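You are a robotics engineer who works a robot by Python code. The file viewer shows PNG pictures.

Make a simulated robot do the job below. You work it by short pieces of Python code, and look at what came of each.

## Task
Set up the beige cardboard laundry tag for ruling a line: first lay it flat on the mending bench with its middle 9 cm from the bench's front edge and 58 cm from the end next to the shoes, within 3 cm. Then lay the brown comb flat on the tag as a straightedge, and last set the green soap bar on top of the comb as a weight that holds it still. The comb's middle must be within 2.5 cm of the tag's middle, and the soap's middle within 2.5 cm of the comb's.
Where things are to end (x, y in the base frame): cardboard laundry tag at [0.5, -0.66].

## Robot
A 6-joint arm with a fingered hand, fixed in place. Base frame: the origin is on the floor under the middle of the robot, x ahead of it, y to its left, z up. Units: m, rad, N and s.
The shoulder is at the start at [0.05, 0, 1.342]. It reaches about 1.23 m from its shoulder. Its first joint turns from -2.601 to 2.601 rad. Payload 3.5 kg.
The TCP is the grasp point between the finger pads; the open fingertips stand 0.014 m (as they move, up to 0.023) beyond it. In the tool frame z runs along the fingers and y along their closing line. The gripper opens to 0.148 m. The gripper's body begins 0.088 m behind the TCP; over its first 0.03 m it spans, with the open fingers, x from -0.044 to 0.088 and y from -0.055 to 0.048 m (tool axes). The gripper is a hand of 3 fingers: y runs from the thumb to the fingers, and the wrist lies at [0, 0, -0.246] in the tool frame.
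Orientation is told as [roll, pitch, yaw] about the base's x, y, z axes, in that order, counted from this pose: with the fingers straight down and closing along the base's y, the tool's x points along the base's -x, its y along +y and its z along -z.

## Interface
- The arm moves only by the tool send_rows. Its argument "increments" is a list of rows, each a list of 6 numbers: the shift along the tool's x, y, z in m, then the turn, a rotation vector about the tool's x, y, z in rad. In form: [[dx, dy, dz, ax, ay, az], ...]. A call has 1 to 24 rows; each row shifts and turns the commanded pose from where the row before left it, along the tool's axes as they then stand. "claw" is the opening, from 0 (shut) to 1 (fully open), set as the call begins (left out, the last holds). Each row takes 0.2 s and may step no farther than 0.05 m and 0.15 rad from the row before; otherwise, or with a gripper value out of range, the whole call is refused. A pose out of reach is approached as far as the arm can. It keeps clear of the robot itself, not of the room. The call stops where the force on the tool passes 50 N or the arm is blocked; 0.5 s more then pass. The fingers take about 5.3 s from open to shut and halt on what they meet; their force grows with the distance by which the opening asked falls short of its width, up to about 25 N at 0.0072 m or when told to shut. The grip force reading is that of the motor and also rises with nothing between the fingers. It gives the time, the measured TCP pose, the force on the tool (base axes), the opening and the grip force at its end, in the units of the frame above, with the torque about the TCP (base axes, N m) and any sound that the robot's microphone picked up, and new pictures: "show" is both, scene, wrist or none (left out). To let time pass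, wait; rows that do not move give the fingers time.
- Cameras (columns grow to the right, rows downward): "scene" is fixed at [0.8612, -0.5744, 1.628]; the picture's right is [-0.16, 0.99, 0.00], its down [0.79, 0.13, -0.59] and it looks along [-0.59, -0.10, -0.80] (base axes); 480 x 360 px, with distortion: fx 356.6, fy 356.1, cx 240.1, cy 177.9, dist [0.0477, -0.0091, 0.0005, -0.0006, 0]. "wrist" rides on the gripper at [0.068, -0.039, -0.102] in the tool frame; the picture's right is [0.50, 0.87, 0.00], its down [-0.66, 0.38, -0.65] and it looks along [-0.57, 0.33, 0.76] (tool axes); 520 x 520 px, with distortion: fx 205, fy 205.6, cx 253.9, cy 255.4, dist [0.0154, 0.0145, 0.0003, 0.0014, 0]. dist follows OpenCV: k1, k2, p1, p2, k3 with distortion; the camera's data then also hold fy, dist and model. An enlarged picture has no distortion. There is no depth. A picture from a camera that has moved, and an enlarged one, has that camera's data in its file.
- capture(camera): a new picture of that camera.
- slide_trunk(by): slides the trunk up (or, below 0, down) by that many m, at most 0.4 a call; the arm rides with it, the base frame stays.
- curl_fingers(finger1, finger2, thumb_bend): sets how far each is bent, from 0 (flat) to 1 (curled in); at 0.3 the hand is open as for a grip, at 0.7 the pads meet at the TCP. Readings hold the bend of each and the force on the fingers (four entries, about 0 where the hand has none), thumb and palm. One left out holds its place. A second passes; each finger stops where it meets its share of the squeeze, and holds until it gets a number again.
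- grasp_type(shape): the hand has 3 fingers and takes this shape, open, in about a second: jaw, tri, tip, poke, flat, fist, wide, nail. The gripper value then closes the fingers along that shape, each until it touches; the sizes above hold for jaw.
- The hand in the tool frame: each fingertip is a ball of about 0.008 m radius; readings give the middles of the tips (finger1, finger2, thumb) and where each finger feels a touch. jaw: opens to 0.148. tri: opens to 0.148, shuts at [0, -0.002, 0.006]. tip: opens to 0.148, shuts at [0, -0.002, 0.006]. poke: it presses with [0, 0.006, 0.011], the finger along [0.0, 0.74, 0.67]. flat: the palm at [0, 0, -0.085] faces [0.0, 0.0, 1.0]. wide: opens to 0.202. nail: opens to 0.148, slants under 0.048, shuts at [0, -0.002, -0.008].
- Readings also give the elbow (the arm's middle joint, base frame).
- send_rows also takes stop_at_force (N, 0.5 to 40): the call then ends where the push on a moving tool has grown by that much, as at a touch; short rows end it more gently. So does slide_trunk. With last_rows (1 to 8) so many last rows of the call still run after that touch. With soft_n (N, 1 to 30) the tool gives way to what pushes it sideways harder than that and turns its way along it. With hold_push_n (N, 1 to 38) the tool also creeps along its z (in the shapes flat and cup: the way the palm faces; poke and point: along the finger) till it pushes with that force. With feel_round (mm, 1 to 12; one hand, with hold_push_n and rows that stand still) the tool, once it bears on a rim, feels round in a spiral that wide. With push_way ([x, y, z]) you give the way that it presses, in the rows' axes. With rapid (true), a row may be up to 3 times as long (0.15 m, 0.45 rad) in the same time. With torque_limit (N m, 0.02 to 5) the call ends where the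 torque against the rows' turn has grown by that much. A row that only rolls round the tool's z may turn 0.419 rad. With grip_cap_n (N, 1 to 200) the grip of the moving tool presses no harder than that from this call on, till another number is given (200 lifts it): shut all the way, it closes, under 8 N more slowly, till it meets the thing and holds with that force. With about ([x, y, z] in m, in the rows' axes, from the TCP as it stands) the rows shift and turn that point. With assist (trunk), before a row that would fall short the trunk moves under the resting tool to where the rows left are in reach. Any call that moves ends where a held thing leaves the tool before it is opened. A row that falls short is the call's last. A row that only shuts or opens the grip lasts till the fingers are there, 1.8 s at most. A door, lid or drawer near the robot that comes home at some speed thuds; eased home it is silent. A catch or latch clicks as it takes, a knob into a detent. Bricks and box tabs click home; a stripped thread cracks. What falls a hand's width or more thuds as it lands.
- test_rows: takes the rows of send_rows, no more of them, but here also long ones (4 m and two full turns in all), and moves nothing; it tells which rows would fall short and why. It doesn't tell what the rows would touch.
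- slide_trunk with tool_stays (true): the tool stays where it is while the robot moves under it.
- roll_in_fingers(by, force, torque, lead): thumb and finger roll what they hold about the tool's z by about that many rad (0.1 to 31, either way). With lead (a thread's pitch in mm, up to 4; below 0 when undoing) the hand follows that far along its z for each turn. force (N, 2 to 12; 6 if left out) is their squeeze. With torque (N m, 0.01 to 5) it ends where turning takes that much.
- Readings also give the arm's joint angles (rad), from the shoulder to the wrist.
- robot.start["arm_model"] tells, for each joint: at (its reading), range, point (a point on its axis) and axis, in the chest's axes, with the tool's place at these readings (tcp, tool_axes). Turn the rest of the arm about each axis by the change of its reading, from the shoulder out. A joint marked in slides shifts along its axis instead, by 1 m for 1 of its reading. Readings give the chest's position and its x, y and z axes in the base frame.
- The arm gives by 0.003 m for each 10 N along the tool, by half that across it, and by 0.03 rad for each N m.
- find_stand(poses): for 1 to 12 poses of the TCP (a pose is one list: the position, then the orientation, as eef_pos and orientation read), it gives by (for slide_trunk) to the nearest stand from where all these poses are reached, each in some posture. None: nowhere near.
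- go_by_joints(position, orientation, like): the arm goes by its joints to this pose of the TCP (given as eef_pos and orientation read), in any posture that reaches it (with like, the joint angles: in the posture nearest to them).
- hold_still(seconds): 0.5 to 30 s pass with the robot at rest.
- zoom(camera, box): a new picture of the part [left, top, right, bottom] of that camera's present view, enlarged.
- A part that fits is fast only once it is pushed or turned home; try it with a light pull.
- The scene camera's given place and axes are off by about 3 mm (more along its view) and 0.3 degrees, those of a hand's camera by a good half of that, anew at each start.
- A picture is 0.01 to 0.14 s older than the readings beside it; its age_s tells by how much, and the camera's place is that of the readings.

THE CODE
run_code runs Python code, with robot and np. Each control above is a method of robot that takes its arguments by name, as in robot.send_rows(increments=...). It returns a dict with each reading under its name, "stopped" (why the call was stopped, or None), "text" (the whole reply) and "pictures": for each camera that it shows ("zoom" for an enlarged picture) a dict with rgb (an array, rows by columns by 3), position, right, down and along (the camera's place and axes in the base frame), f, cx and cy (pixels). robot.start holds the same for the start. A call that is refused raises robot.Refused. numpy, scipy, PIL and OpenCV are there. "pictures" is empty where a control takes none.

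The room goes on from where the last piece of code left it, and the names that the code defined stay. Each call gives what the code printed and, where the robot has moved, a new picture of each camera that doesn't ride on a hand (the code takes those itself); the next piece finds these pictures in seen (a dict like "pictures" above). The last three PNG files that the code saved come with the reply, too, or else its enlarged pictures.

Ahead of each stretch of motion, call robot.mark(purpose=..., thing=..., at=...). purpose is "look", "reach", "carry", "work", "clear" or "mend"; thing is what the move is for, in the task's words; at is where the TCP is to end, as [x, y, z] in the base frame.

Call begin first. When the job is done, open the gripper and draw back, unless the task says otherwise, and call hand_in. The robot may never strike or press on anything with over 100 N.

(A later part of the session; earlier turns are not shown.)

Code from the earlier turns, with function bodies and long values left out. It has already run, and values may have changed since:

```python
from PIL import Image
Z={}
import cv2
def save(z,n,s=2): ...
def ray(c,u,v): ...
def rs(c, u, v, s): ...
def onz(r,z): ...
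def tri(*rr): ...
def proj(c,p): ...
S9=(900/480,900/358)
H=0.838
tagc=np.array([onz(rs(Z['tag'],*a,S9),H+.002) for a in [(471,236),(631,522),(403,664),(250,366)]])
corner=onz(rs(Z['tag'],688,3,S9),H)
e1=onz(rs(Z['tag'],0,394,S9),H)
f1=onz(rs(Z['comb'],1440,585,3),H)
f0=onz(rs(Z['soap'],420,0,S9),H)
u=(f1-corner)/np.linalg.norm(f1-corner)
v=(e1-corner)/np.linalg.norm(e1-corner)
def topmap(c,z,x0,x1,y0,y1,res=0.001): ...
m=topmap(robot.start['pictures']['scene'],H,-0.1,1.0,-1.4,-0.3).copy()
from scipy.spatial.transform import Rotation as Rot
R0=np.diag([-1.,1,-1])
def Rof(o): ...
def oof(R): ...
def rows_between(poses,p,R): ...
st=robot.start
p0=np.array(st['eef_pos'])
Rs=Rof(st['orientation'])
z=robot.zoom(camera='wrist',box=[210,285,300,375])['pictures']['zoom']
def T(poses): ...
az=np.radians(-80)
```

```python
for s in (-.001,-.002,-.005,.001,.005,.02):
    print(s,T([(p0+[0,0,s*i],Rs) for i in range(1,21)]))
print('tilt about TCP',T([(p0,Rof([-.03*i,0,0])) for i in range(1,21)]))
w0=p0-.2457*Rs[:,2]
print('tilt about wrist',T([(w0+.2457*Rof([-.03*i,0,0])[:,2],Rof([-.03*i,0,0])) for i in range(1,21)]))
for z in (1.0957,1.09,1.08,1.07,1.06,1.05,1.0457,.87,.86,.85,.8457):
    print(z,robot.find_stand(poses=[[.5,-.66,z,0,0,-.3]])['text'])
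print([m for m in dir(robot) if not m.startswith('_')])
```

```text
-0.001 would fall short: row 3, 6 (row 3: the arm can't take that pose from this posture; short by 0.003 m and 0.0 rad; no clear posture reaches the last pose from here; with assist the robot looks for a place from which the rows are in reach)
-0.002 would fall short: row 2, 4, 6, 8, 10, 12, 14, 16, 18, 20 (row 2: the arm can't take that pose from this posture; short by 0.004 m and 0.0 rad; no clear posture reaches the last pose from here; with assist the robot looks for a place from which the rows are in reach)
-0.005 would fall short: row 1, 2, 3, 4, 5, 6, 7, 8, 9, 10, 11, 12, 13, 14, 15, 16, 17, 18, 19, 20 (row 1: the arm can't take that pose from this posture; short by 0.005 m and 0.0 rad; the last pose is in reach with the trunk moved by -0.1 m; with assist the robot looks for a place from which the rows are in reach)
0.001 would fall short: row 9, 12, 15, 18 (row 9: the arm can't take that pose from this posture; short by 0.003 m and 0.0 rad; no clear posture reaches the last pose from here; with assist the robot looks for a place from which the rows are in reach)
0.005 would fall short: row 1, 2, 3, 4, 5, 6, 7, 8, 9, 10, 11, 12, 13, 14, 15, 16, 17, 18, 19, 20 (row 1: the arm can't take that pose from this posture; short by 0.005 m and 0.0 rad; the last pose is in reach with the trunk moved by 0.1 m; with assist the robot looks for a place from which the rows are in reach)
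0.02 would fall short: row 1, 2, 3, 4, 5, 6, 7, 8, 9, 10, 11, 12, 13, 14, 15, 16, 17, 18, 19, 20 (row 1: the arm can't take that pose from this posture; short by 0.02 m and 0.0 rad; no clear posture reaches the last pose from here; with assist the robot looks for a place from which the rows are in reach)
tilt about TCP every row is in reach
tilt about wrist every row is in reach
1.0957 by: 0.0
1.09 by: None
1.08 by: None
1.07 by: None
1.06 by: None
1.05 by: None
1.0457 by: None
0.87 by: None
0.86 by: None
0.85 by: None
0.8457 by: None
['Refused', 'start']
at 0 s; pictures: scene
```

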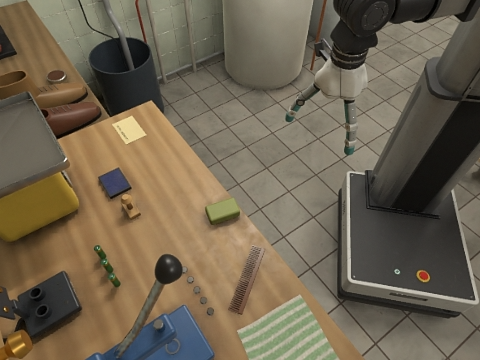

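```python
def T2(poses): 
    return robot.test_rows(increments=rows_between(poses,p0,Rs))
for s in (-.001,-.002,-.004,-.008,-.012):
    r=T2([(p0+[0,-.02*i,s*i],Rs) for i in range(1,21)]);print(s,r['text'])
print({k:v for k,v in r.items() if k!='text'})
r=T2([(p0+[0,0,-.01],Rs) for i in range(1,6)]);print(r['text'])
r=T2([(p0+[0,0,-.0005*i],Rs) for i in range(1,25)]);print(r['text'])
r=T2([(p0+[0,0,-.01*i],Rof([0,0,-.05*i])) for i in range(1,21)]);print(r['text'])
r=T2([(p0+[0,0,-.01*i],Rof([-.01*i,0,0])) for i in range(1,21)]);print(r['text'])
```

```text
-0.001 would fall short: row 3, 5, 8, 11, 15, 18, 20 (row 3: the arm can't take that pose from this posture; short by 0.01 m and 0.0 rad; no clear posture reaches the last pose from here; with assist the robot looks for a place from which the rows are in reach)
fingertips at the last pose, as now bent (base frame): [[0.221, -0.842, 1.07], [0.363, -0.841, 1.07], [0.292, -0.964, 1.07]]
-0.002 would fall short: row 2, 4, 5, 7, 9, 11, 13, 15, 17, 19, 20 (row 2: the arm can't take that pose from this posture; short by 0.021 m and 0.0 rad; no clear posture reaches the last pose from here; with assist the robot looks for a place from which the rows are in reach)
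fingertips at the last pose, as now bent (base frame): [[0.221, -0.842, 1.05], [0.363, -0.841, 1.05], [0.292, -0.964, 1.05]]
-0.004 would fall short: row 1, 2, 3, 4, 5, 6, 7, 8, 9, 10, 11, 12, 13, 14, 15, 16, 17, 18, 19, 20 (row 1: the arm can't take that pose from this posture; short by 0.011 m and 0.0 rad; no clear posture reaches the last pose from here; with assist the robot looks for a place from which the rows are in reach)
fingertips at the last pose, as now bent (base frame): [[0.221, -0.842, 1.01], [0.363, -0.841, 1.01], [0.292, -0.965, 1.01]]
-0.008 would fall short: row 1, 2, 3, 4, 5, 6, 7, 8, 9, 10, 11, 12, 13, 14, 15, 16, 17, 18, 19, 20 (row 1: the arm can't take that pose from this posture; short by 0.018 m and 0.0 rad; no clear posture reaches the last pose from here; with assist the robot looks for a place from which the rows are in reach)
fingertips at the last pose, as now bent (base frame): [[0.221, -0.842, 0.93], [0.363, -0.841, 0.93], [0.292, -0.965, 0.93]]
-0.012 would fall short: row 1, 2, 3, 4, 5, 6, 7, 8, 9, 10, 11, 12, 13, 14, 15, 16, 17, 18, 19, 20 (row 1: the arm can't take that pose from this posture; short by 0.021 m and 0.0 rad; no clear posture reaches the last pose from here; with assist the robot looks for a place from which the rows are in reach)
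fingertips at the last pose, as now bent (base frame): [[0.221, -0.842, 0.85], [0.363, -0.841, 0.85], [0.292, -0.965, 0.85]]
{'stopped': None, 'would fall short': "row 1, 2, 3, 4, 5, 6, 7, 8, 9, 10, 11, 12, 13, 14, 15, 16, 17, 18, 19, 20 (row 1: the arm can't take that pose from this posture; short by 0.021 m and 0.0 rad; no clear posture reaches the last pose from here; with assist the robot looks for a place from which the rows are in reach)", 'fingertips at the last pose, as now bent (base frame)': [[0.221, -0.842, 0.85], [0.363, -0.841, 0.85], [0.292, -0.965, 0.85]], 'pictures': {}}
would fall short: row 1 (row 1: the arm can't take that pose from this posture; short by 0.01 m and 0.0 rad; no clear posture reaches the last pose from here; with assist the robot looks for a place from which the rows are in reach)
fingertips at the last pose, as now bent (base frame): [[0.221, -0.442, 1.08], [0.363, -0.441, 1.08], [0.292, -0.564, 1.08]]
every row is in reach
fingertips at the last pose, as now bent (base frame): [[0.221, -0.442, 1.078], [0.363, -0.441, 1.078], [0.292, -0.564, 1.078]]
would fall short: row 1, 2, 3, 4, 5, 6, 7, 8, 9, 10, 11, 12, 13, 14, 15, 16, 17, 18, 19, 20 (row 1: the arm can't take that pose from this posture; short by 0.01 m and 0.052 rad; the last pose is in reach with the trunk moved by -0.2 m; with assist the robot looks for a place from which the rows are in reach)
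fingertips at the last pose, as now bent (base frame): [[0.288, -0.4, 0.89], [0.365, -0.52, 0.89], [0.223, -0.527, 0.89]]
would fall short: row 1, 2, 3, 4, 5, 6, 7, 8, 9, 10, 11, 12, 13, 14, 15, 16, 17, 18, 19, 20 (row 1: the arm can't take that pose from this posture; short by 0.01 m and 0.0 rad; no clear posture reaches the last pose from here; with assist the robot looks for a place from which the rows are in reach)
fingertips at the last pose, as now bent (base frame): [[0.221, -0.443, 0.882], [0.363, -0.443, 0.882], [0.292, -0.564, 0.906]]
at 0 s; pictures: scene
```

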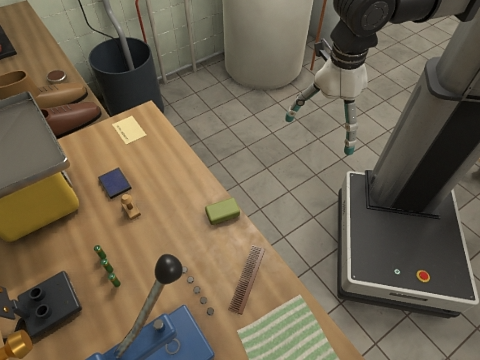

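```python
from scipy.spatial.transform import Slerp
from scipy.interpolate import CubicSpline
last=robot.start
def cur(): return np.array(last['eef_pos']),Rof(last['orientation'])
def show(r):
    print(r['text'])
def send(poses,**kw):
    global last
    p,R=cur()
    rows=rows_between(poses,p,R)
    last=robot.send_rows(increments=rows,**kw); show(last); return last
def ease(n,a=0.3):
    t=(np.arange(n)+.5)/n
    v=np.minimum(1,np.minimum(t,1-t)/a); return np.cumsum(v)/v.sum()
def bez(P,t):
    P=[np.array(x,float) for x in P]
    while len(P)>1: P=[(1-t)*a+t*b for a,b in zip(P[:-1],P[1:])]
    return P[0]
def curve(ctrl,Q,n,a=0.3,rot=(0,1)):
    p,R=cur()
    pts=np.array([bez([p]+list(ctrl),t) for t in np.linspace(0,1,200)])
    s=np.r_[0,np.cumsum(np.linalg.norm(np.diff(pts,axis=0),axis=1))];s/=s[-1]
    sl=Slerp([0,1],Rot.from_matrix([R,Q]))
    return [(np.array([np.interp(e,s,pts[:,k]) for k in range(3)]),sl(float(np.clip((e-rot[0])/(rot[1]-rot[0]),0,1))).as_matrix()) for e in ease(n,a)]
def tips():
    p,R=cur(); return np.array([p+R@np.array(t) for t in last['fingertips']])
Qt=Rof([np.radians(-16),0,np.radians(-8)])
tag0=tagc.mean(0)
cpt=tag0+0.006*u
q=np.r_[cpt[:2],H+.002+.008+.035]-Qt@np.array([0,0.0156,0.0135])
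print(q,np.linalg.norm((q-.246*Qt[:,2])[:2]-[.05,0]))
# reach check at the present wrist height
qq=q.copy();qq[2]=p0[2]+.2457*(1-np.cos(np.radians(16)))
print(T([(p0+(qq-p0)*e,Slerp([0,1],Rot.from_matrix([Rs,Qt]))(e).as_matrix()) for e in np.linspace(.05,1,20)]))
robot.mark(purpose='reach',thing='cardboard laundry tag',at=[float(x) for x in q-[0,0,.035]])
r=send(curve([q+[0.01,0.06,0.09],q],Qt,22),claw=0.313)
print(tips())
```

```text
[ 0.1643 -1.0402  0.9003] 0.9809125222341775
would fall short: row 13, 20 (row 13: the arm can't take that pose from this posture; short by 0.019 m and 0.017 rad; another posture of the arm reaches the last pose; with assist the robot looks for a place from which the rows are in reach)
clock: 1.1
eef_pos: [0.2894, -0.4947, 1.0961]
orientation: [-0.001, 0.0, 0.001]
contact_force: [-0.4, -0.1, 0.9]
ft_torque: [-0.03, -0.04, -0.02]
grip_width: 0.1032
grip_force: 0.0
shape: jaw
bend: [0.45, 0.45, 0.4]
finger forces: [0.0, 0.1, 0.0, 0.0, 0.0, 0.0]
fingertips: [[0.0468, 0.0276, 0.0055], [-0.0461, 0.0265, 0.0061], [0.0001, -0.0606, 0.0059]]
joint angles: [1.121, 0.0, 0.054, 0.054, 0.0, -1.571, -2.691]
elbow: [0.2445, -0.406, 1.3428]
out of reach, approached as far as the arm can: row 3 (row 3: the arm can't take that pose from this posture; short by 0.016 m and 0.0 rad)
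joints allow a turn about the tool's z of: [5.585, -0.175]
trunk travel left (down, up): [-0.857, 0.113]
chest position: [-0.0006, 0.0009, 1.3417]
chest axes: [[1.0, -0.0001, 0.0], [0.0001, 1.0, 0.0001], [0.0, -0.0001, 1.0]]
[[ 0.2426 -0.4672  1.0906]
 [ 0.3355 -0.4682  1.09  ]
 [ 0.2894 -0.5553  1.0903]]
at 1 s; pictures: scene
```

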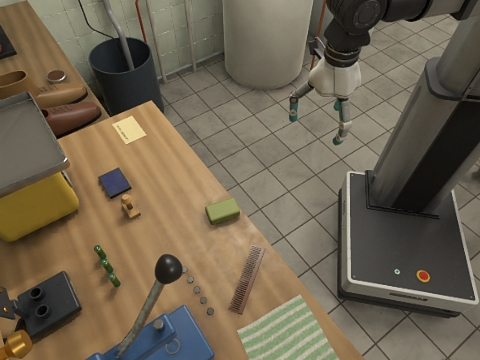

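```python
L=0.2457
def level(poses):
    p,R=cur(); wz=(p-L*R[:,2])[2]
    return [(np.r_[q[:2],wz+L*Q[2,2]],Q) for q,Q in poses]
def test(poses):
    p,R=cur(); t=robot.test_rows(increments=rows_between(poses,p,R))['text']; print(t); return t.startswith('every row')
q=np.r_[cpt[:2],0]-Qt@np.array([0,0.0156,0.006]); q[2]=cur()[0][2]
path=level(curve([q],Qt,18))
print(path[-1][0],np.abs(np.array(rows_between(path,*cur()))).max(0))
if test(path):
    robot.mark(purpose='reach',thing='cardboard laundry tag',at=[float(q[0]),float(q[1]),0.858])
    r=send(path,claw=0.313,show='wrist')
    print(tips()); save(r['pictures']['wrist'],'w')
```

```text
[ 0.164  -1.0423  1.1056] [0.0089 0.0436 0.0079 0.022  0.0016 0.0111]
would fall short: row 14 (row 14: the arm can't take that pose from this posture; short by 0.026 m and 0.017 rad; no clear posture reaches the last pose from here; with assist the robot looks for a place from which the rows are in reach)
fingertips at the last pose, as now bent (base frame): [[0.136, -1.023, 1.097], [0.192, -1.031, 1.097], [0.157, -1.075, 1.112]]
at 2 s; pictures: scene
```

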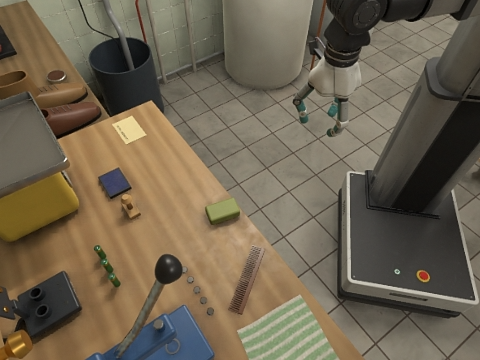

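```python
def tt(poses):
    p,R=cur(); return robot.test_rows(increments=rows_between(poses,p,R))['text'].split('\n')[0].split('; no clear')[0].split('; with')[0]
p,R=cur()
base=curve([q],Qt,18)
print('const TCP z',tt(base))
for k in (0.5,0.8,0.9,1,1.1,1.2,1.5,2):
    print(k,tt([(b[0]+k*(l[0]-b[0]),b[1]) for b,l in zip(base,level(base))]))
for dz in (-.002,-.001,-.0005,.0005,.001,.002):
    print('dz',dz,tt([(l[0]+[0,0,dz],l[1]) for l in level(base)]))
for dz in (-.004,-.003,-.0025,-.002,-.0015,.0015,.002,.0025,.003,.004):
    print('one',dz,tt([(p+[0,0,dz],R)]))
for a in (.1,.15,.2,.3,.5):
    print('tilt one',a,tt([(p,Rof([-a,0,0]))]),'|',tt(level([(p,Rof([-a,0,0]))])))
```

```text
const TCP z would fall short: row 9, 13, 17 (row 9: the arm can't take that pose from this posture; short by 0.011 m and 0.0 rad
0.5 every row is in reach
0.8 every row is in reach
0.9 would fall short: row 16 (row 16: the arm is stretched; short by 0.01 m and 0.0 rad; another posture of the arm reaches the last pose
1 would fall short: row 14 (row 14: the arm can't take that pose from this posture; short by 0.026 m and 0.017 rad
1.1 would fall short: row 13 (row 13: the arm can't take that pose from this posture; short by 0.011 m and 0.0 rad
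1.2 would fall short: row 13 (row 13: the arm can't take that pose from this posture; short by 0.033 m and 0.017 rad
1.5 would fall short: row 12 (row 12: the arm can't take that pose from this posture; short by 0.045 m and 0.017 rad
2 would fall short: row 10, 14 (row 10: the arm can't take that pose from this posture; short by 0.044 m and 0.017 rad
dz -0.002 would fall short: row 5, 11, 18 (row 5: the arm can't take that pose from this posture; short by 0.036 m and 0.017 rad; another posture of the arm reaches the last pose
dz -0.001 every row is in reach
dz -0.0005 would fall short: row 16 (row 16: the arm is stretched; short by 0.01 m and 0.0 rad; another posture of the arm reaches the last pose
dz 0.0005 would fall short: row 14 (row 14: the arm can't take that pose from this posture; short by 0.039 m and 0.017 rad
dz 0.001 would fall short: row 13 (row 13: the arm can't take that pose from this posture; short by 0.022 m and 0.017 rad
dz 0.002 would fall short: row 12 (row 12: the arm can't take that pose from this posture; short by 0.045 m and 0.017 rad
one -0.004 would fall short: row 1 (row 1: the arm can't take that pose from this posture; short by 0.004 m and 0.0 rad
one -0.003 would fall short: row 1 (row 1: the arm can't take that pose from this posture; short by 0.003 m and 0.0 rad
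one -0.0025 every row is in reach
one -0.002 every row is in reach
one -0.0015 every row is in reach
one 0.0015 every row is in reach
one 0.002 every row is in reach
one 0.0025 every row is in reach
one 0.003 every row is in reach
one 0.004 would fall short: row 1 (row 1: the arm can't take that pose from this posture; short by 0.004 m and 0.0 rad
tilt one 0.1 every row is in reach | every row is in reach
tilt one 0.15 would fall short: row 1 (row 1: the arm can't take that pose from this posture; short by 0.001 m and 0.052 rad | every row is in reach
tilt one 0.2 would fall short: row 1 (row 1: the arm can't take that pose from this posture; short by 0.001 m and 0.105 rad | every row is in reach
tilt one 0.3 would fall short: row 1 (row 1: the arm can't take that pose from this posture; short by 0.001 m and 0.209 rad | would fall short: row 1 (row 1: the arm can't take that pose from this posture; short by 0.01 m and 0.209 rad; another posture of the arm reaches the last pose
tilt one 0.5 would fall short: row 1 (row 1: the arm can't take that pose from this posture; short by 0.002 m and 0.367 rad | would fall short: row 1 (row 1: the arm can't take that pose from this posture; short by 0.03 m and 0.471 rad
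at 2 s; pictures: scene
```

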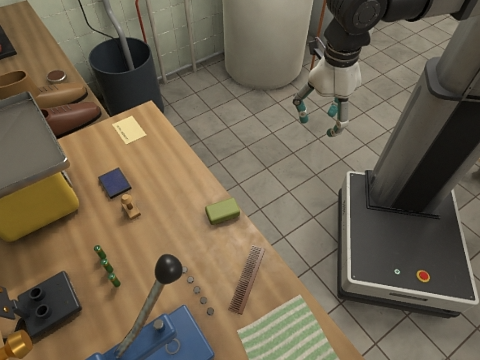

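```python
def band(poses):
    ok=[]
    q_,Q_=poses[-1]
    for dz in np.arange(-.009,.0091,.001):
        n=len(poses)
        ps=[(a+[0,0,dz*((i+1)/n)**3],b) for i,(a,b) in enumerate(poses)]
        if tt(ps).startswith('every'): ok.append(round(dz*1000))
    return ok
for e in (.2,.5,.7,.85):
    qq=p+(q-p)*e
    print('flat',e,band([(p+(qq-p)*s,R) for s in np.linspace(.125,1,8)]))
for e in (.2,.5,.7,.85,1):
    qq=p+(q-p)*e
    print('tilt',e,band(level([(p+(qq-p)*s,Slerp([0,1],Rot.from_matrix([R,Qt]))(s).as_matrix()) for s in np.linspace(.125,1,8)])))
```

```text
flat 0.2 [-2, -1, 0, 1, 2]
flat 0.5 [-2, -1, 0, 1, 2]
flat 0.7 [-3, -2, -1, 0, 1]
flat 0.85 [-6, -5, -4, -3, -2]
tilt 0.2 [-1, 0, 1, 2, 3]
tilt 0.5 [-2, -1, 0, 1, 2]
tilt 0.7 [-3, -2, -1, 0, 1]
tilt 0.85 [-6, -5, -4, -3, -2, -1]
tilt 1 [-6, -5, -4, -3, -2]
at 2 s; pictures: scene
```

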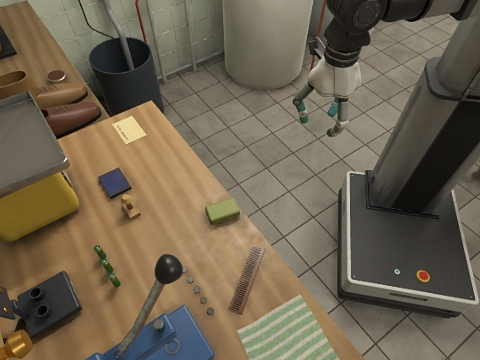

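```python
for yaw in (0,-.15,-.3,-.6):
  for az,rr in ((-80,.9),(-80,.97),(-84,.7),(-84,.9),(-84,.97),(-60,.97)):
    qq=np.array([.05+rr*np.cos(np.radians(az)),rr*np.sin(np.radians(az)),p[2]])
    print(yaw,az,rr,'q7 %.2f'%(np.radians(az)-yaw-1.571),band([(p+(qq-p)*s,Rof([0,0,yaw*s])) for s in np.linspace(.125,1,8)]))
```

```text
0 -80 0.9 q7 -2.97 [-3, -2, -1, 0, 1]
0 -80 0.97 q7 -2.97 [-5, -4, -3, -2]
0 -84 0.7 q7 -3.04 [-1, 0]
0 -84 0.9 q7 -3.04 [-4, -3, -2]
0 -84 0.97 q7 -3.04 [-5, -4, -3]
0 -60 0.97 q7 -2.62 [-4, -3, -2, -1]
-0.15 -80 0.9 q7 -2.82 [-3, -2, -1, 0, 1]
-0.15 -80 0.97 q7 -2.82 [-5, -4, -3, -2]
-0.15 -84 0.7 q7 -2.89 [-2, -1, 0, 1, 2]
-0.15 -84 0.9 q7 -2.89 [-5, -4, -3, -2, -1]
-0.15 -84 0.97 q7 -2.89 [-6, -5, -4, -3, -2]
-0.15 -60 0.97 q7 -2.47 [-4, -3, -2, -1]
-0.3 -80 0.9 q7 -2.67 [-3, -2, -1, 0, 1]
-0.3 -80 0.97 q7 -2.67 [-5, -4, -3, -2]
-0.3 -84 0.7 q7 -2.74 [-2, -1, 0, 1, 2]
-0.3 -84 0.9 q7 -2.74 [-5, -4, -3, -2, -1]
-0.3 -84 0.97 q7 -2.74 [-6, -5, -4, -3, -2]
-0.3 -60 0.97 q7 -2.32 [-4, -3, -2, -1]
-0.6 -80 0.9 q7 -2.37 [-3, -2, -1, 0, 1]
-0.6 -80 0.97 q7 -2.37 [-5, -4, -3, -2]
-0.6 -84 0.7 q7 -2.44 [-2, -1, 0, 1, 2]
-0.6 -84 0.9 q7 -2.44 [-5, -4, -3, -2, -1]
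-0.6 -84 0.97 q7 -2.44 [-6, -5, -4, -3, -2]
-0.6 -60 0.97 q7 -2.02 [-4, -3, -2, -1]
at 2 s; pictures: scene
```

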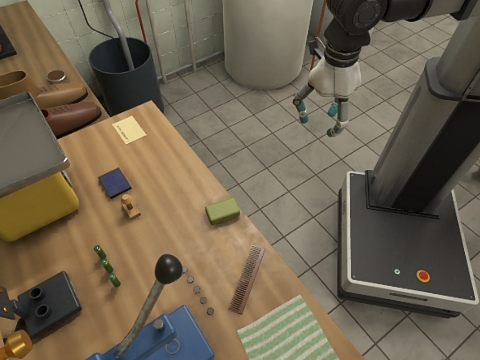

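```python
def band1(qq,Q):
    ok=[round(dz*1000,1) for dz in np.arange(-.009,.0091,.0005) if tt([(qq+[0,0,dz],Q)]).startswith('every')]
    return (min(ok),max(ok),len(ok)) if ok else None
for az,rr in ((-64,.46),(-64,.6),(-64,.7),(-64,.8),(-64,.85),(-64,.9),(-64,.93),(-64,.96),(-64,.98),(-84,.8),(-84,.85),(-84,.9),(-84,.93),(-84,.96),(-84,.98),(-30,.55),(0,.6),(-20,.95)):
    qq=np.array([.05+rr*np.cos(np.radians(az)),rr*np.sin(np.radians(az)),p[2]])
    print(az,rr,(qq-p)[:2],band1(qq,Rof([0,0,-.15])))
```

```text
-64 0.46 [-0.0377  0.0813] (np.float64(-2.5), np.float64(2.0), 10)
-64 0.6 [ 0.0236 -0.0446] (np.float64(-2.5), np.float64(2.0), 10)
-64 0.7 [ 0.0675 -0.1345] (np.float64(-2.5), np.float64(2.0), 10)
-64 0.8 [ 0.1113 -0.2243] (np.float64(-1.5), np.float64(3.0), 10)
-64 0.85 [ 0.1332 -0.2693] (np.float64(-2.0), np.float64(2.5), 10)
-64 0.9 [ 0.1551 -0.3142] (np.float64(-2.5), np.float64(1.5), 9)
-64 0.93 [ 0.1683 -0.3412] (np.float64(-2.5), np.float64(1.5), 9)
-64 0.96 [ 0.1814 -0.3681] (np.float64(-2.5), np.float64(2.0), 10)
-64 0.98 [ 0.1902 -0.3861] (np.float64(-2.5), np.float64(2.0), 10)
-84 0.8 [-0.1558 -0.3009] (np.float64(-2.5), np.float64(2.0), 10)
-84 0.85 [-0.1506 -0.3506] (np.float64(-2.5), np.float64(1.5), 9)
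-84 0.9 [-0.1453 -0.4004] (np.float64(-2.5), np.float64(1.5), 9)
-84 0.93 [-0.1422 -0.4302] (np.float64(-3.0), np.float64(1.0), 9)
-84 0.96 [-0.1391 -0.46  ] (np.float64(-3.0), np.float64(1.0), 9)
-84 0.98 [-0.137  -0.4799] (np.float64(-3.0), np.float64(1.0), 9)
-30 0.55 [0.2369 0.2197] (np.float64(0.5), np.float64(5.0), 10)
0 0.6 [0.3606 0.4947] (np.float64(1.0), np.float64(4.5), 8)
-20 0.95 [0.6533 0.1698] (np.float64(-0.5), np.float64(2.0), 6)
at 2 s; pictures: scene
```

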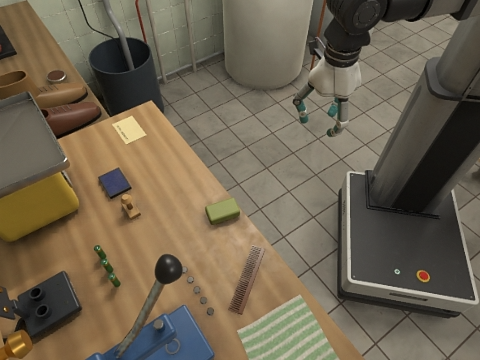

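```python
base=curve([q],Qt,18)
path=[(b[0]+.8*(l[0]-b[0]),b[1]) for b,l in zip(base,level(base))]
if test(path):
    robot.mark(purpose='reach',thing='cardboard laundry tag',at=[float(q[0]),float(q[1]),0.858])
    r=send(path,claw=0.313,show='wrist')
    print(path[-1][0],oof(Qt));print(tips()); save(r['pictures']['wrist'],'w')
```

```text
every row is in reach
fingertips at the last pose, as now bent (base frame): [[0.136, -1.023, 1.096], [0.192, -1.031, 1.096], [0.157, -1.076, 1.11]]
clock: 6.2
eef_pos: [0.1611, -1.0402, 1.1065]
orientation: [-0.287, 0.003, -0.144]
contact_force: [0.0, 0.1, -0.5]
ft_torque: [-0.02, -0.02, -0.01]
grip_width: 0.0462
grip_force: 0.0
shape: jaw
bend: [0.58, 0.58, 0.57]
finger forces: [0.1, 0.0, 0.0, 0.0, 0.0, 0.1]
fingertips: [[0.0262, 0.0146, 0.0056], [-0.0266, 0.0152, 0.0066], [-0.0008, -0.0313, 0.0055]]
joint angles: [1.447, 0.0, 0.271, 0.271, -0.08, -1.297, -2.861]
elbow: [0.1589, -0.8742, 1.342]
joints allow a turn about the tool's z of: [5.76, 0.0]
trunk travel left (down, up): [-0.857, 0.113]
chest position: [-0.0006, 0.0008, 1.3417]
chest axes: [[1.0, 0.0, 0.0], [0.0, 1.0, 0.0001], [0.0, -0.0001, 1.0]]
[ 0.164  -1.0423  1.1037] [-0.2793  0.     -0.1396]
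[[ 0.1369 -1.0241  1.0971]
 [ 0.1892 -1.0314  1.0958]
 [ 0.1574 -1.0716  1.1101]]
at 6 s; pictures: scene, w.png
```

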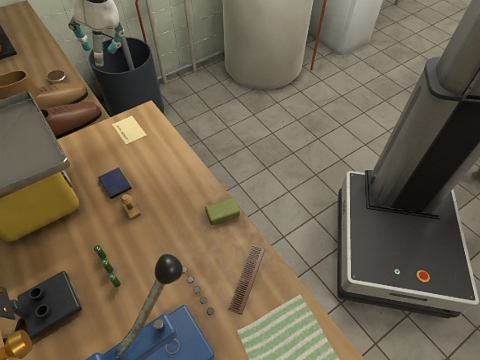

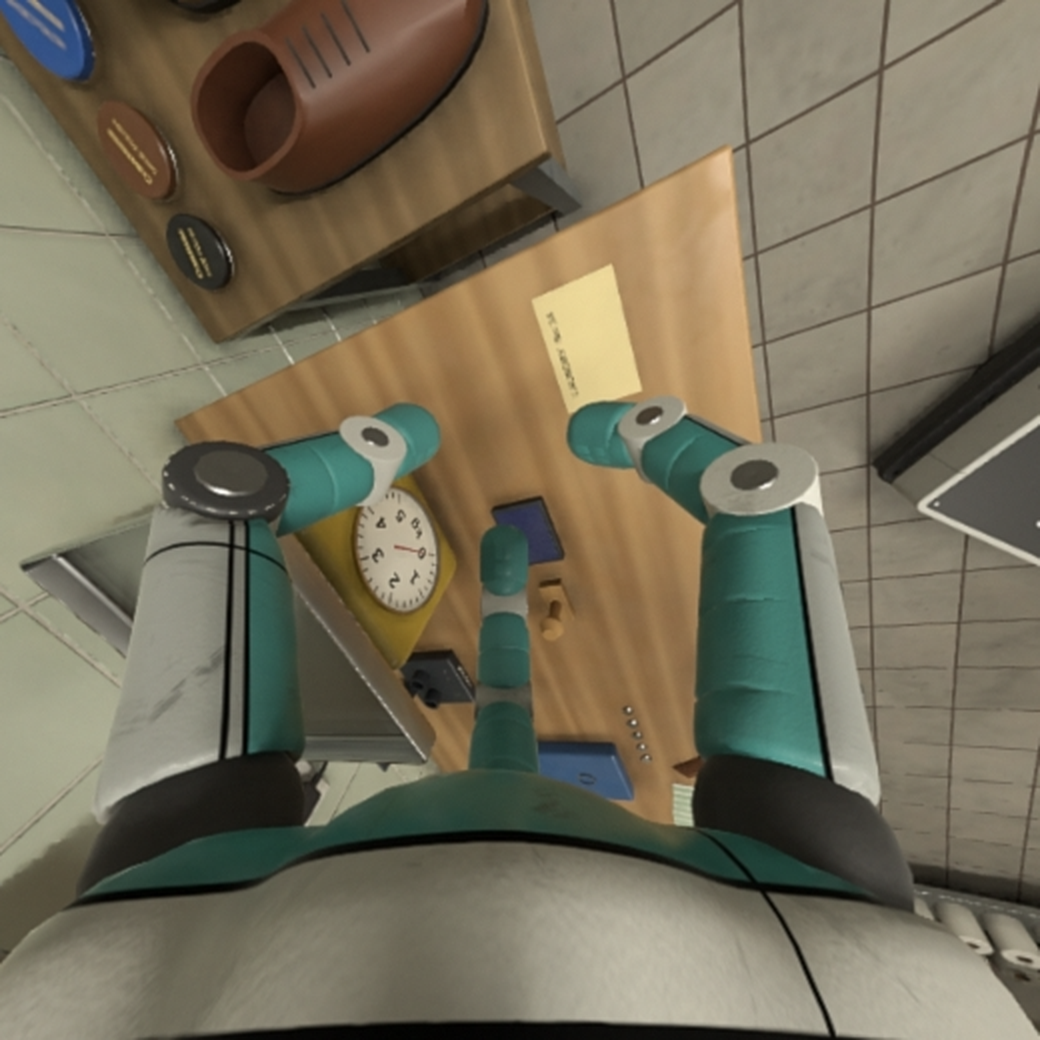

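```python
Z['wtag']=robot.zoom(camera='wrist',box=[248,122,338,212])['pictures']['zoom'];save(Z['wtag'],'wtag')
Z['wcorner']=robot.zoom(camera='wrist',box=[220,50,400,230])['pictures']['zoom'];save(Z['wcorner'],'wcorner')
def quad(z,mask):
    cs,_=cv2.findContours(mask.astype(np.uint8),cv2.RETR_EXTERNAL,cv2.CHAIN_APPROX_NONE)
    c=max(cs,key=cv2.contourArea)
    return c[:,0,:], cv2.approxPolyDP(c,4,True)[:,0,:]
for n in ('tag','wtag'):
    im=Z[n]['rgb'].astype(float)
    m=(im[...,1]/(im[...,0]+1)>.88)&(im[...,0]>170)&(im[...,2]<.8*im[...,0])
    print(n,quad(Z[n],m)[1].tolist())
save(Z['tag'],'tag',3)
```

```text
tag [[251, 95], [134, 145], [214, 263], [335, 208]]
wtag [[332, 61], [103, 160], [210, 485], [230, 479], [262, 457], [308, 447], [332, 448], [420, 420]]
at 6 s; pictures: wtag.png, wcorner.png, tag.png
```

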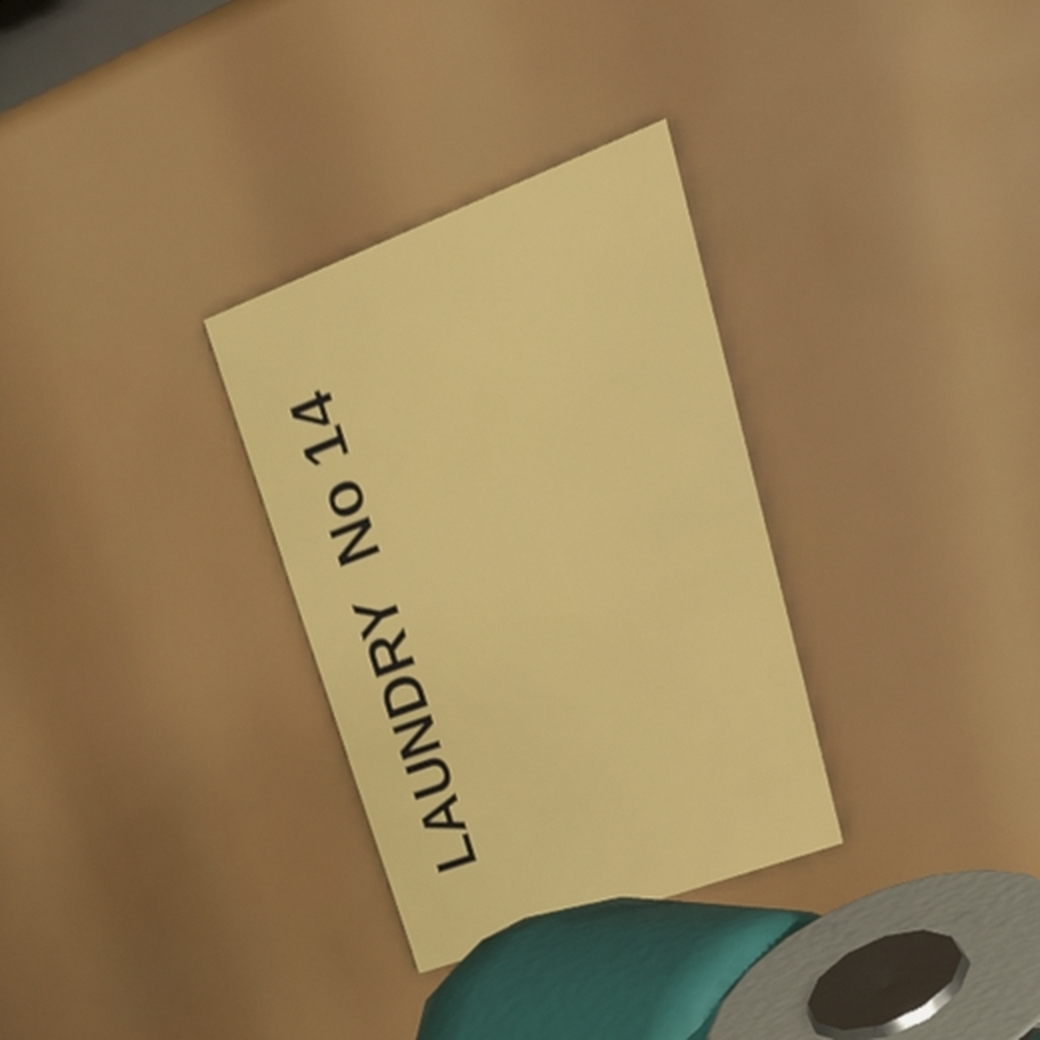

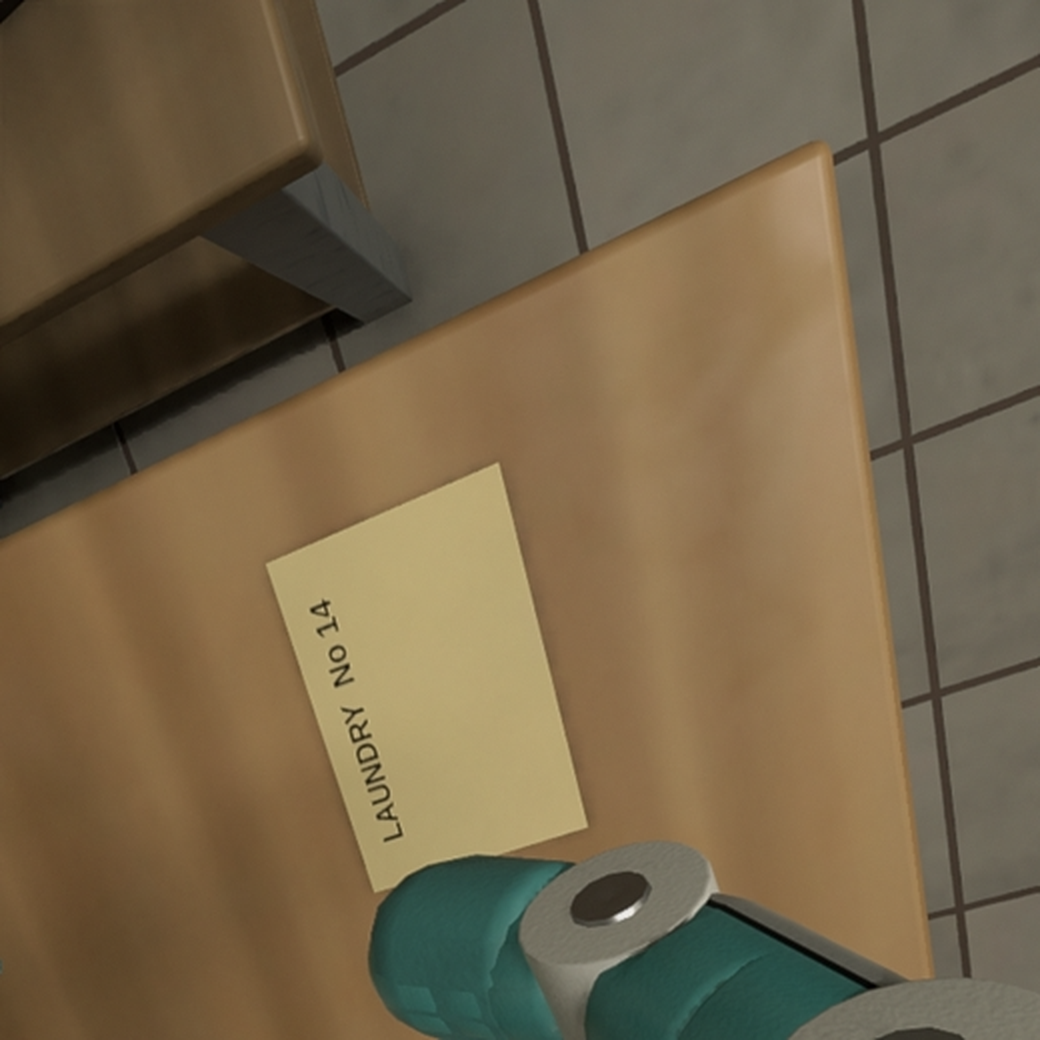

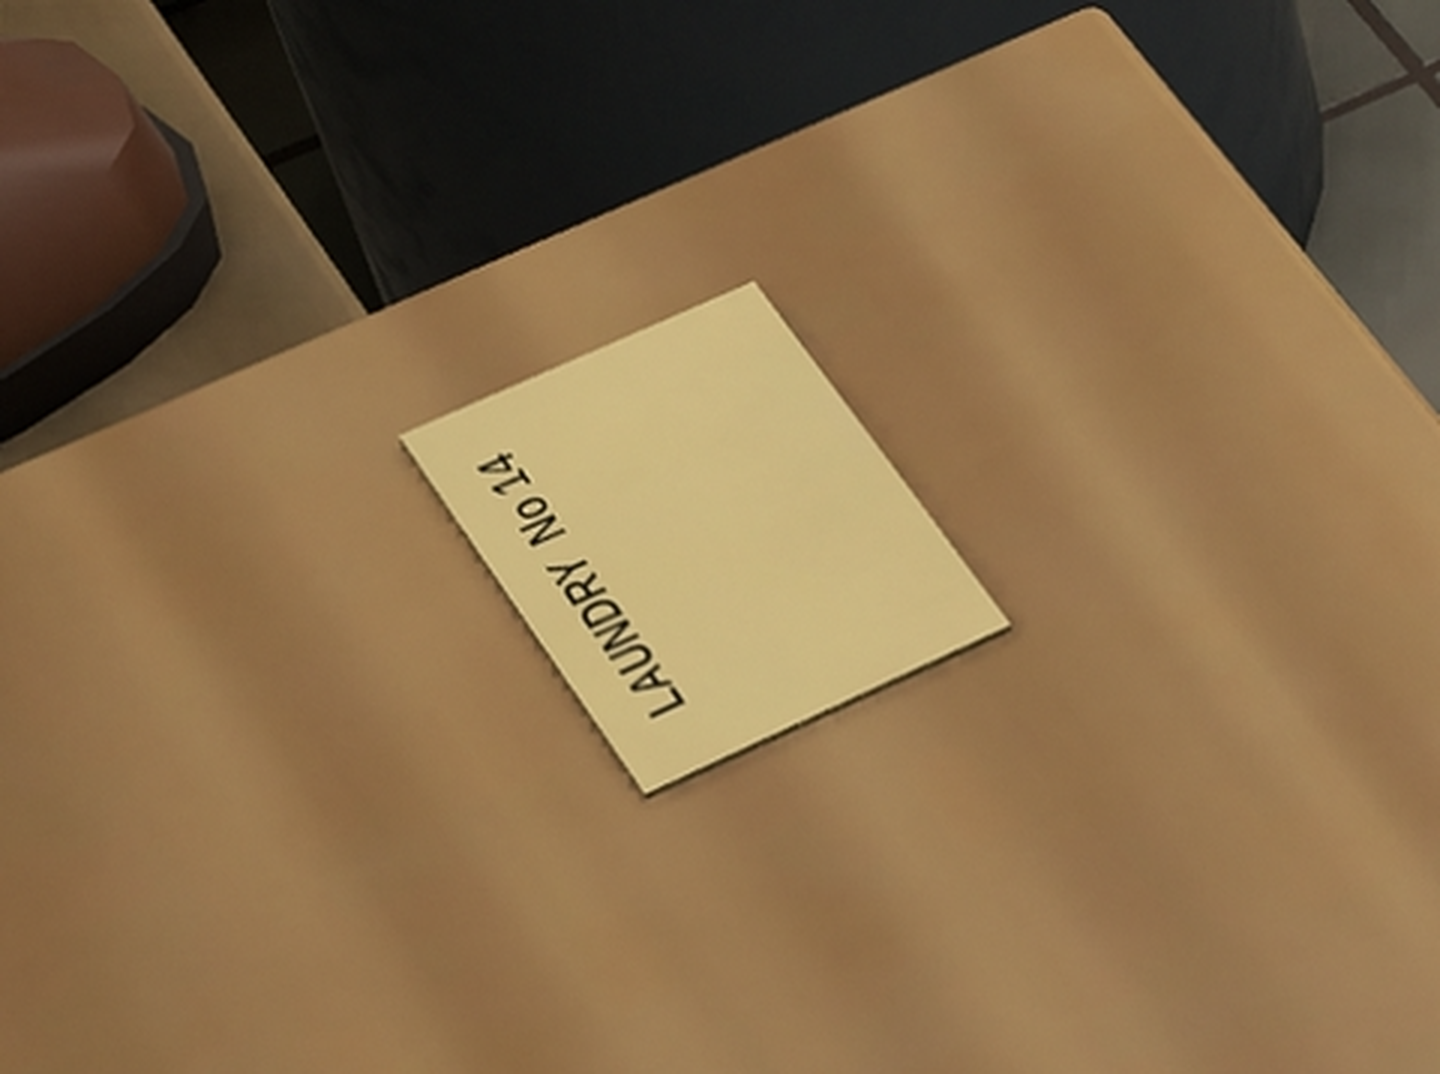

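```python
sp=[(754,281),(1010,623),(645,793),(399,436)]; wp=[(666,119),(843,843),(420,973),(204,320)]
for a,b in zip(sp,wp): print(tri(rs(Z['tag'],*a,3),rs(Z['wtag'],*b,2)))
tw=np.array([onz(rs(Z['wtag'],*b,2),.84) for b in wp]);print(tw,tw.mean(0),[np.linalg.norm(tw[i]-tw[i-1]) for i in range(4)])
print('corner',onz(rs(Z['wcorner'],830,136,2),.835))
t=tips();print((t-tw.mean(0))@u,(t-tw.mean(0))@v)
```

```text
(array([ 0.1046, -1.0455,  0.8413]), [0.0014, 0.0014])
(array([ 0.1758, -0.9746,  0.8415]), [0.001, 0.001])
(array([ 0.2226, -1.0215,  0.8421]), [0.0011, 0.0011])
(array([ 0.1515, -1.0923,  0.8422]), [0.0015, 0.0015])
[[ 0.1053 -1.0467  0.84  ]
 [ 0.1767 -0.9752  0.84  ]
 [ 0.2239 -1.0224  0.84  ]
 [ 0.1525 -1.094   0.84  ]] [ 0.1646 -1.0346  0.84  ] [np.float64(0.06674831510669293), np.float64(0.10103443284014949), np.float64(0.06668730603812693), np.float64(0.10110737514468851)]
corner [ 0.0209 -1.0115  0.835 ]
[-0.0124  0.0197 -0.0312] [-0.0268  0.0149  0.0215]
at 6 s; pictures: none, as the robot has not moved
```

```python
def trunk(by,**kw):
    global last
    last=robot.slide_trunk(by=float(by),**kw); show(last); return last
trunk(-0.228)
w=robot.capture(camera='wrist')['pictures']['wrist'];save(w,'w');print(tips())
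```

```text
clock: 9.3
eef_pos: [0.1611, -1.0402, 0.8785]
orientation: [-0.287, 0.002, -0.144]
contact_force: [0.1, 0.1, -0.4]
ft_torque: [-0.02, 0.01, -0.02]
grip_width: 0.0462
grip_force: 0.1
shape: jaw
bend: [0.58, 0.58, 0.57]
finger forces: [0.1, 0.0, 0.0, 0.0, 0.1, 0.0]
fingertips: [[0.0262, 0.0146, 0.0056], [-0.0266, 0.0152, 0.0066], [-0.0008, -0.0313, 0.0055]]
joint angles: [1.447, 0.0, 0.269, 0.269, -0.08, -1.297, -2.861]
elbow: [0.1598, -0.8703, 1.1156]
trunk travel left (down, up): [-0.629, 0.341]
chest position: [-0.0, -0.0001, 1.1148]
chest axes: [[1.0, 0.0, 0.0], [0.0, 1.0, 0.0001], [0.0, -0.0001, 1.0]]
[[ 0.1369 -1.0241  0.869 ]
 [ 0.1892 -1.0314  0.8678]
 [ 0.1574 -1.0716  0.8821]]
at 9 s; pictures: scene, w.png
```

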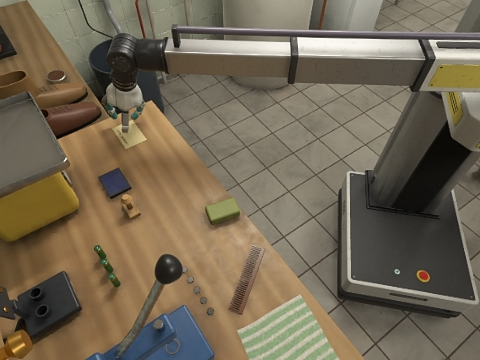

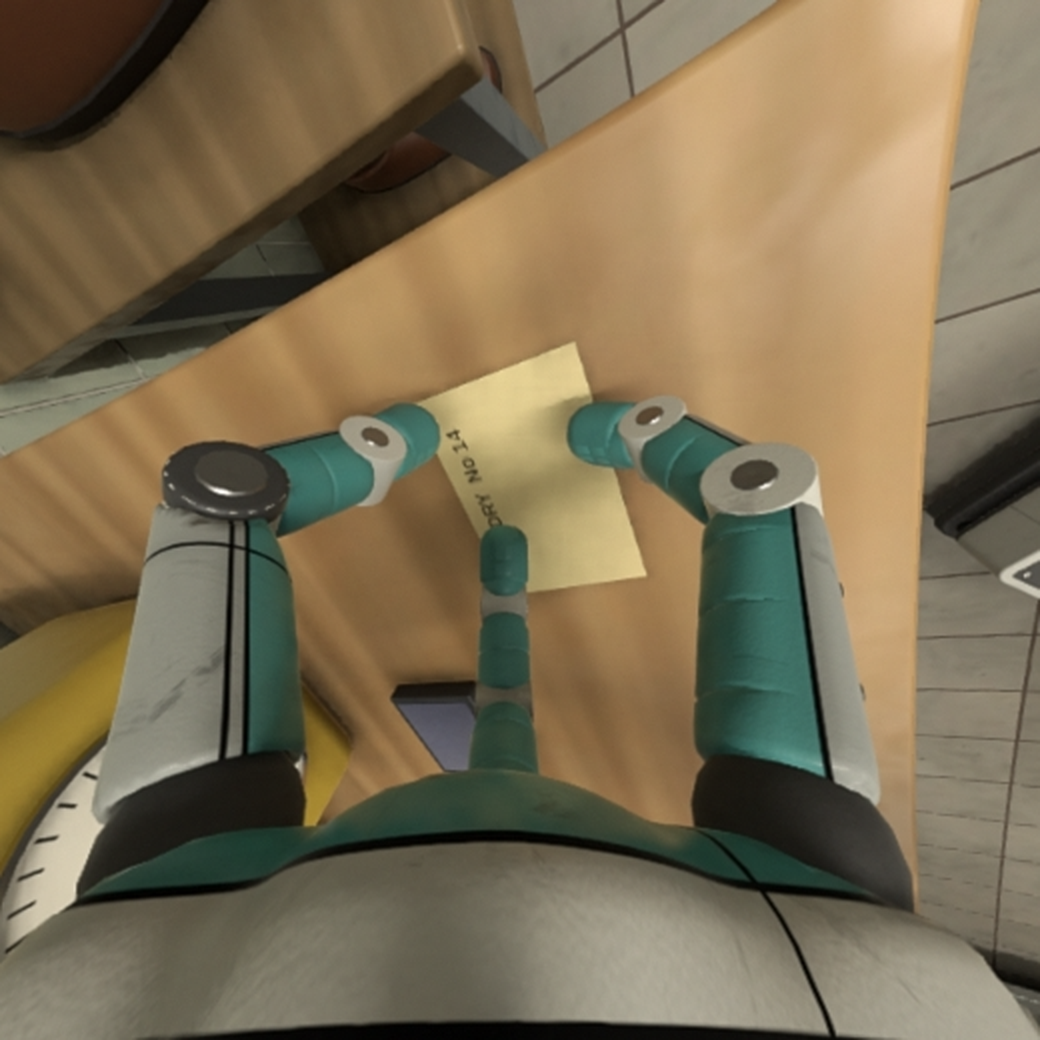

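```python
for a,b,c in (((575,342),wp[0],sp[0]),((647,575),wp[1],sp[1])):
    print(tri(rs(w,*a,2),rs(Z['wtag'],*b,2)),tri(rs(w,*a,2),rs(Z['tag'],*c,3)),onz(rs(w,*a,2),.84))
# soap: fit a rounded box to both silhouettes
from scipy.optimize import least_squares
def soapmask(z):
    im=z['rgb'].astype(float); m=((im[...,1]>im[...,0]*.97)&(im[...,2]<.72*im[...,1])).astype(np.uint8)
    m=cv2.morphologyEx(m,cv2.MORPH_OPEN,np.ones((3,3)))
    cs,_=cv2.findContours(m,cv2.RETR_EXTERNAL,cv2.CHAIN_APPROX_NONE); return max(cs,key=cv2.contourArea)[:,0,:].astype(float)
i_=np.arange(200)+.5;ph=np.arccos(1-2*i_/200);th=np.pi*(1+5**.5)*i_
SPH=np.c_[np.cos(th)*np.sin(ph),np.sin(th)*np.sin(ph),np.cos(ph)]
SG=np.array([[a,b,c] for a in(-1,1) for b in(-1,1) for c in(-1,1)])
def rbox(x,y,z0,a,l,wd,h,rad):
    P=(SG*(np.array([l,wd,h])/2-rad))[:,None,:]+rad*SPH[None]
    return P.reshape(-1,3)@Rot.from_euler('z',a).as_matrix().T+[x,y,z0+h/2]
DIR=np.array([[np.cos(a),np.sin(a)] for a in np.linspace(0,2*np.pi,120,endpoint=False)])
def supres(z,c,P): return (DIR@proj(z,P)).max(1)-(DIR@c.T).max(1)-.5
cS,cW=soapmask(Z['soap']),soapmask(Z['wsoap'])
f=lambda x: np.r_[supres(Z['soap'],cS,rbox(x[0],x[1],.839,*x[2:7])),supres(Z['wsoap'],cW,rbox(x[7],x[8],.839,*x[2:7]))]
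o=least_squares(f,[.404,-.697,-1.03,.078,.048,.025,.005,.404,-.697],loss='soft_l1',x_scale=.01);print(o.x,np.degrees(o.x[2]),np.abs(o.fun).mean())
soapfit=o.x
combc=np.array([onz(rs(Z['comb'],*a,3),.843) for a in [(970,173),(802,118),(483,964),(668,1024)]]);print(combc,combc.mean(0),[np.linalg.norm(combc[i]-combc[i-1]) for i in range(4)])
combw=np.array([onz(rs(Z['wcomb'],*a,2),.843) for a in [(626,240),(458,137),(173,658),(322,727)]]);print(combw,combw.mean(0),[np.linalg.norm(combw[i]-combw[i-1]) for i in range(4)])
s0=robot.start['pictures']['scene']
btn=np.array([onz(rs(s0,*a,3),.842) for a in [(554,808),(571,838),(590,869),(610,901),(630,933)]]);print(btn)
```

```text
(array([ 0.1019, -1.0421,  0.9329]), [0.0027, 0.0027]) (array([ 0.1166, -1.0389,  0.8537]), [0.0022, 0.0022]) [ 0.1204 -1.0411  0.84  ]
(array([ 0.1709, -0.9812,  0.8687]), [0.0014, 0.0014]) (array([ 0.1836, -0.9714,  0.8496]), [0.0022, 0.0022]) [ 0.1913 -0.9687  0.84  ]
[ 0.4007 -0.6963 -1.0355  0.0784  0.047   0.0276  0.006   0.405  -0.6989] -59.32885580370921 2.870825209036537
[[ 0.4871 -0.5771  0.843 ]
 [ 0.4814 -0.6085  0.843 ]
 [ 0.6387 -0.6379  0.843 ]
 [ 0.6431 -0.6067  0.843 ]] [ 0.5626 -0.6075  0.843 ] [np.float64(0.1588064356829082), np.float64(0.0319641643630648), np.float64(0.16007275609073648), np.float64(0.03153440641469044)]
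[[ 0.4857 -0.5794  0.843 ]
 [ 0.4797 -0.6105  0.843 ]
 [ 0.6381 -0.6398  0.843 ]
 [ 0.6433 -0.6085  0.843 ]] [ 0.5617 -0.6095  0.843 ] [np.float64(0.1602565488089009), np.float64(0.031733967233169964), np.float64(0.16101422018522366), np.float64(0.03170845357508461)]
[[ 0.5662 -0.7535  0.842 ]
 [ 0.587  -0.7348  0.842 ]
 [ 0.6074 -0.7151  0.842 ]
 [ 0.6278 -0.6952  0.842 ]
 [ 0.6473 -0.676   0.842 ]]
at 9 s; pictures: none, as the robot has not moved
```

```python
print({k:v for k,v in w.items() if k!='rgb'})
print({k:v for k,v in Z['wtag'].items() if k!='rgb'})
w2=robot.capture(camera='wrist')['pictures']['wrist']
print({k:v for k,v in w2.items() if k!='rgb'})
def mark(z,pts,n,s=2,col=(255,0,0)):
    im=np.array(Image.fromarray(z['rgb']).resize((z['rgb'].shape[1]*s,z['rgb'].shape[0]*s),Image.LANCZOS))
    for P in pts:
        a=(proj(z,P)+.5)*s-.5; cv2.circle(im,(int(round(a[0])),int(round(a[1]))),4,col,1)
    Image.fromarray(im).save(n+'.png')
mark(w2,list(tw)+list(tips()),'w')
z=robot.zoom(camera='scene',box=[100,100,160,160])['pictures']['zoom'];mark(z,list(tagc)+list(tips()),'tag',3);Z['tag2']=z
z=robot.zoom(camera='wrist',box=[170,150,350,330])['pictures']['zoom'];mark(z,list(tw)+list(tips()),'wtag',2);Z['wtag2']=z
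```

```text
{'position': array([ 0.091 , -1.0385,  0.9869]), 'right': array([-0.3747,  0.8951, -0.2416]), 'down': array([0.7284, 0.4455, 0.5207]), 'along': array([ 0.5737,  0.0191, -0.8189]), 'f': 205.0, 'cx': 253.9, 'cy': 255.4, 'fy': 205.6, 'dist': array([0.0154, 0.0145, 0.0003, 0.0014, 0.    ]), 'model': 'radial', 'age_s': 0.126}
{'position': array([ 0.0915, -1.039 ,  1.2161]), 'right': array([-0.375 ,  0.8946, -0.2429]), 'down': array([0.7294, 0.4465, 0.5183]), 'along': array([ 0.5721,  0.0172, -0.82  ]), 'f': 1189.3, 'cx': 34.7, 'cy': 767.5, 'age_s': 0.121}
{'position': array([ 0.091 , -1.0385,  0.9869]), 'right': array([-0.3748,  0.8951, -0.2415]), 'down': array([0.7283, 0.4455, 0.5207]), 'along': array([ 0.5737,  0.0192, -0.8189]), 'f': 205.0, 'cx': 253.9, 'cy': 255.4, 'fy': 205.6, 'dist': array([0.0154, 0.0145, 0.0003, 0.0014, 0.    ]), 'model': 'radial', 'age_s': 0.136}
at 9 s; pictures: w.png, tag.png, wtag.png
```

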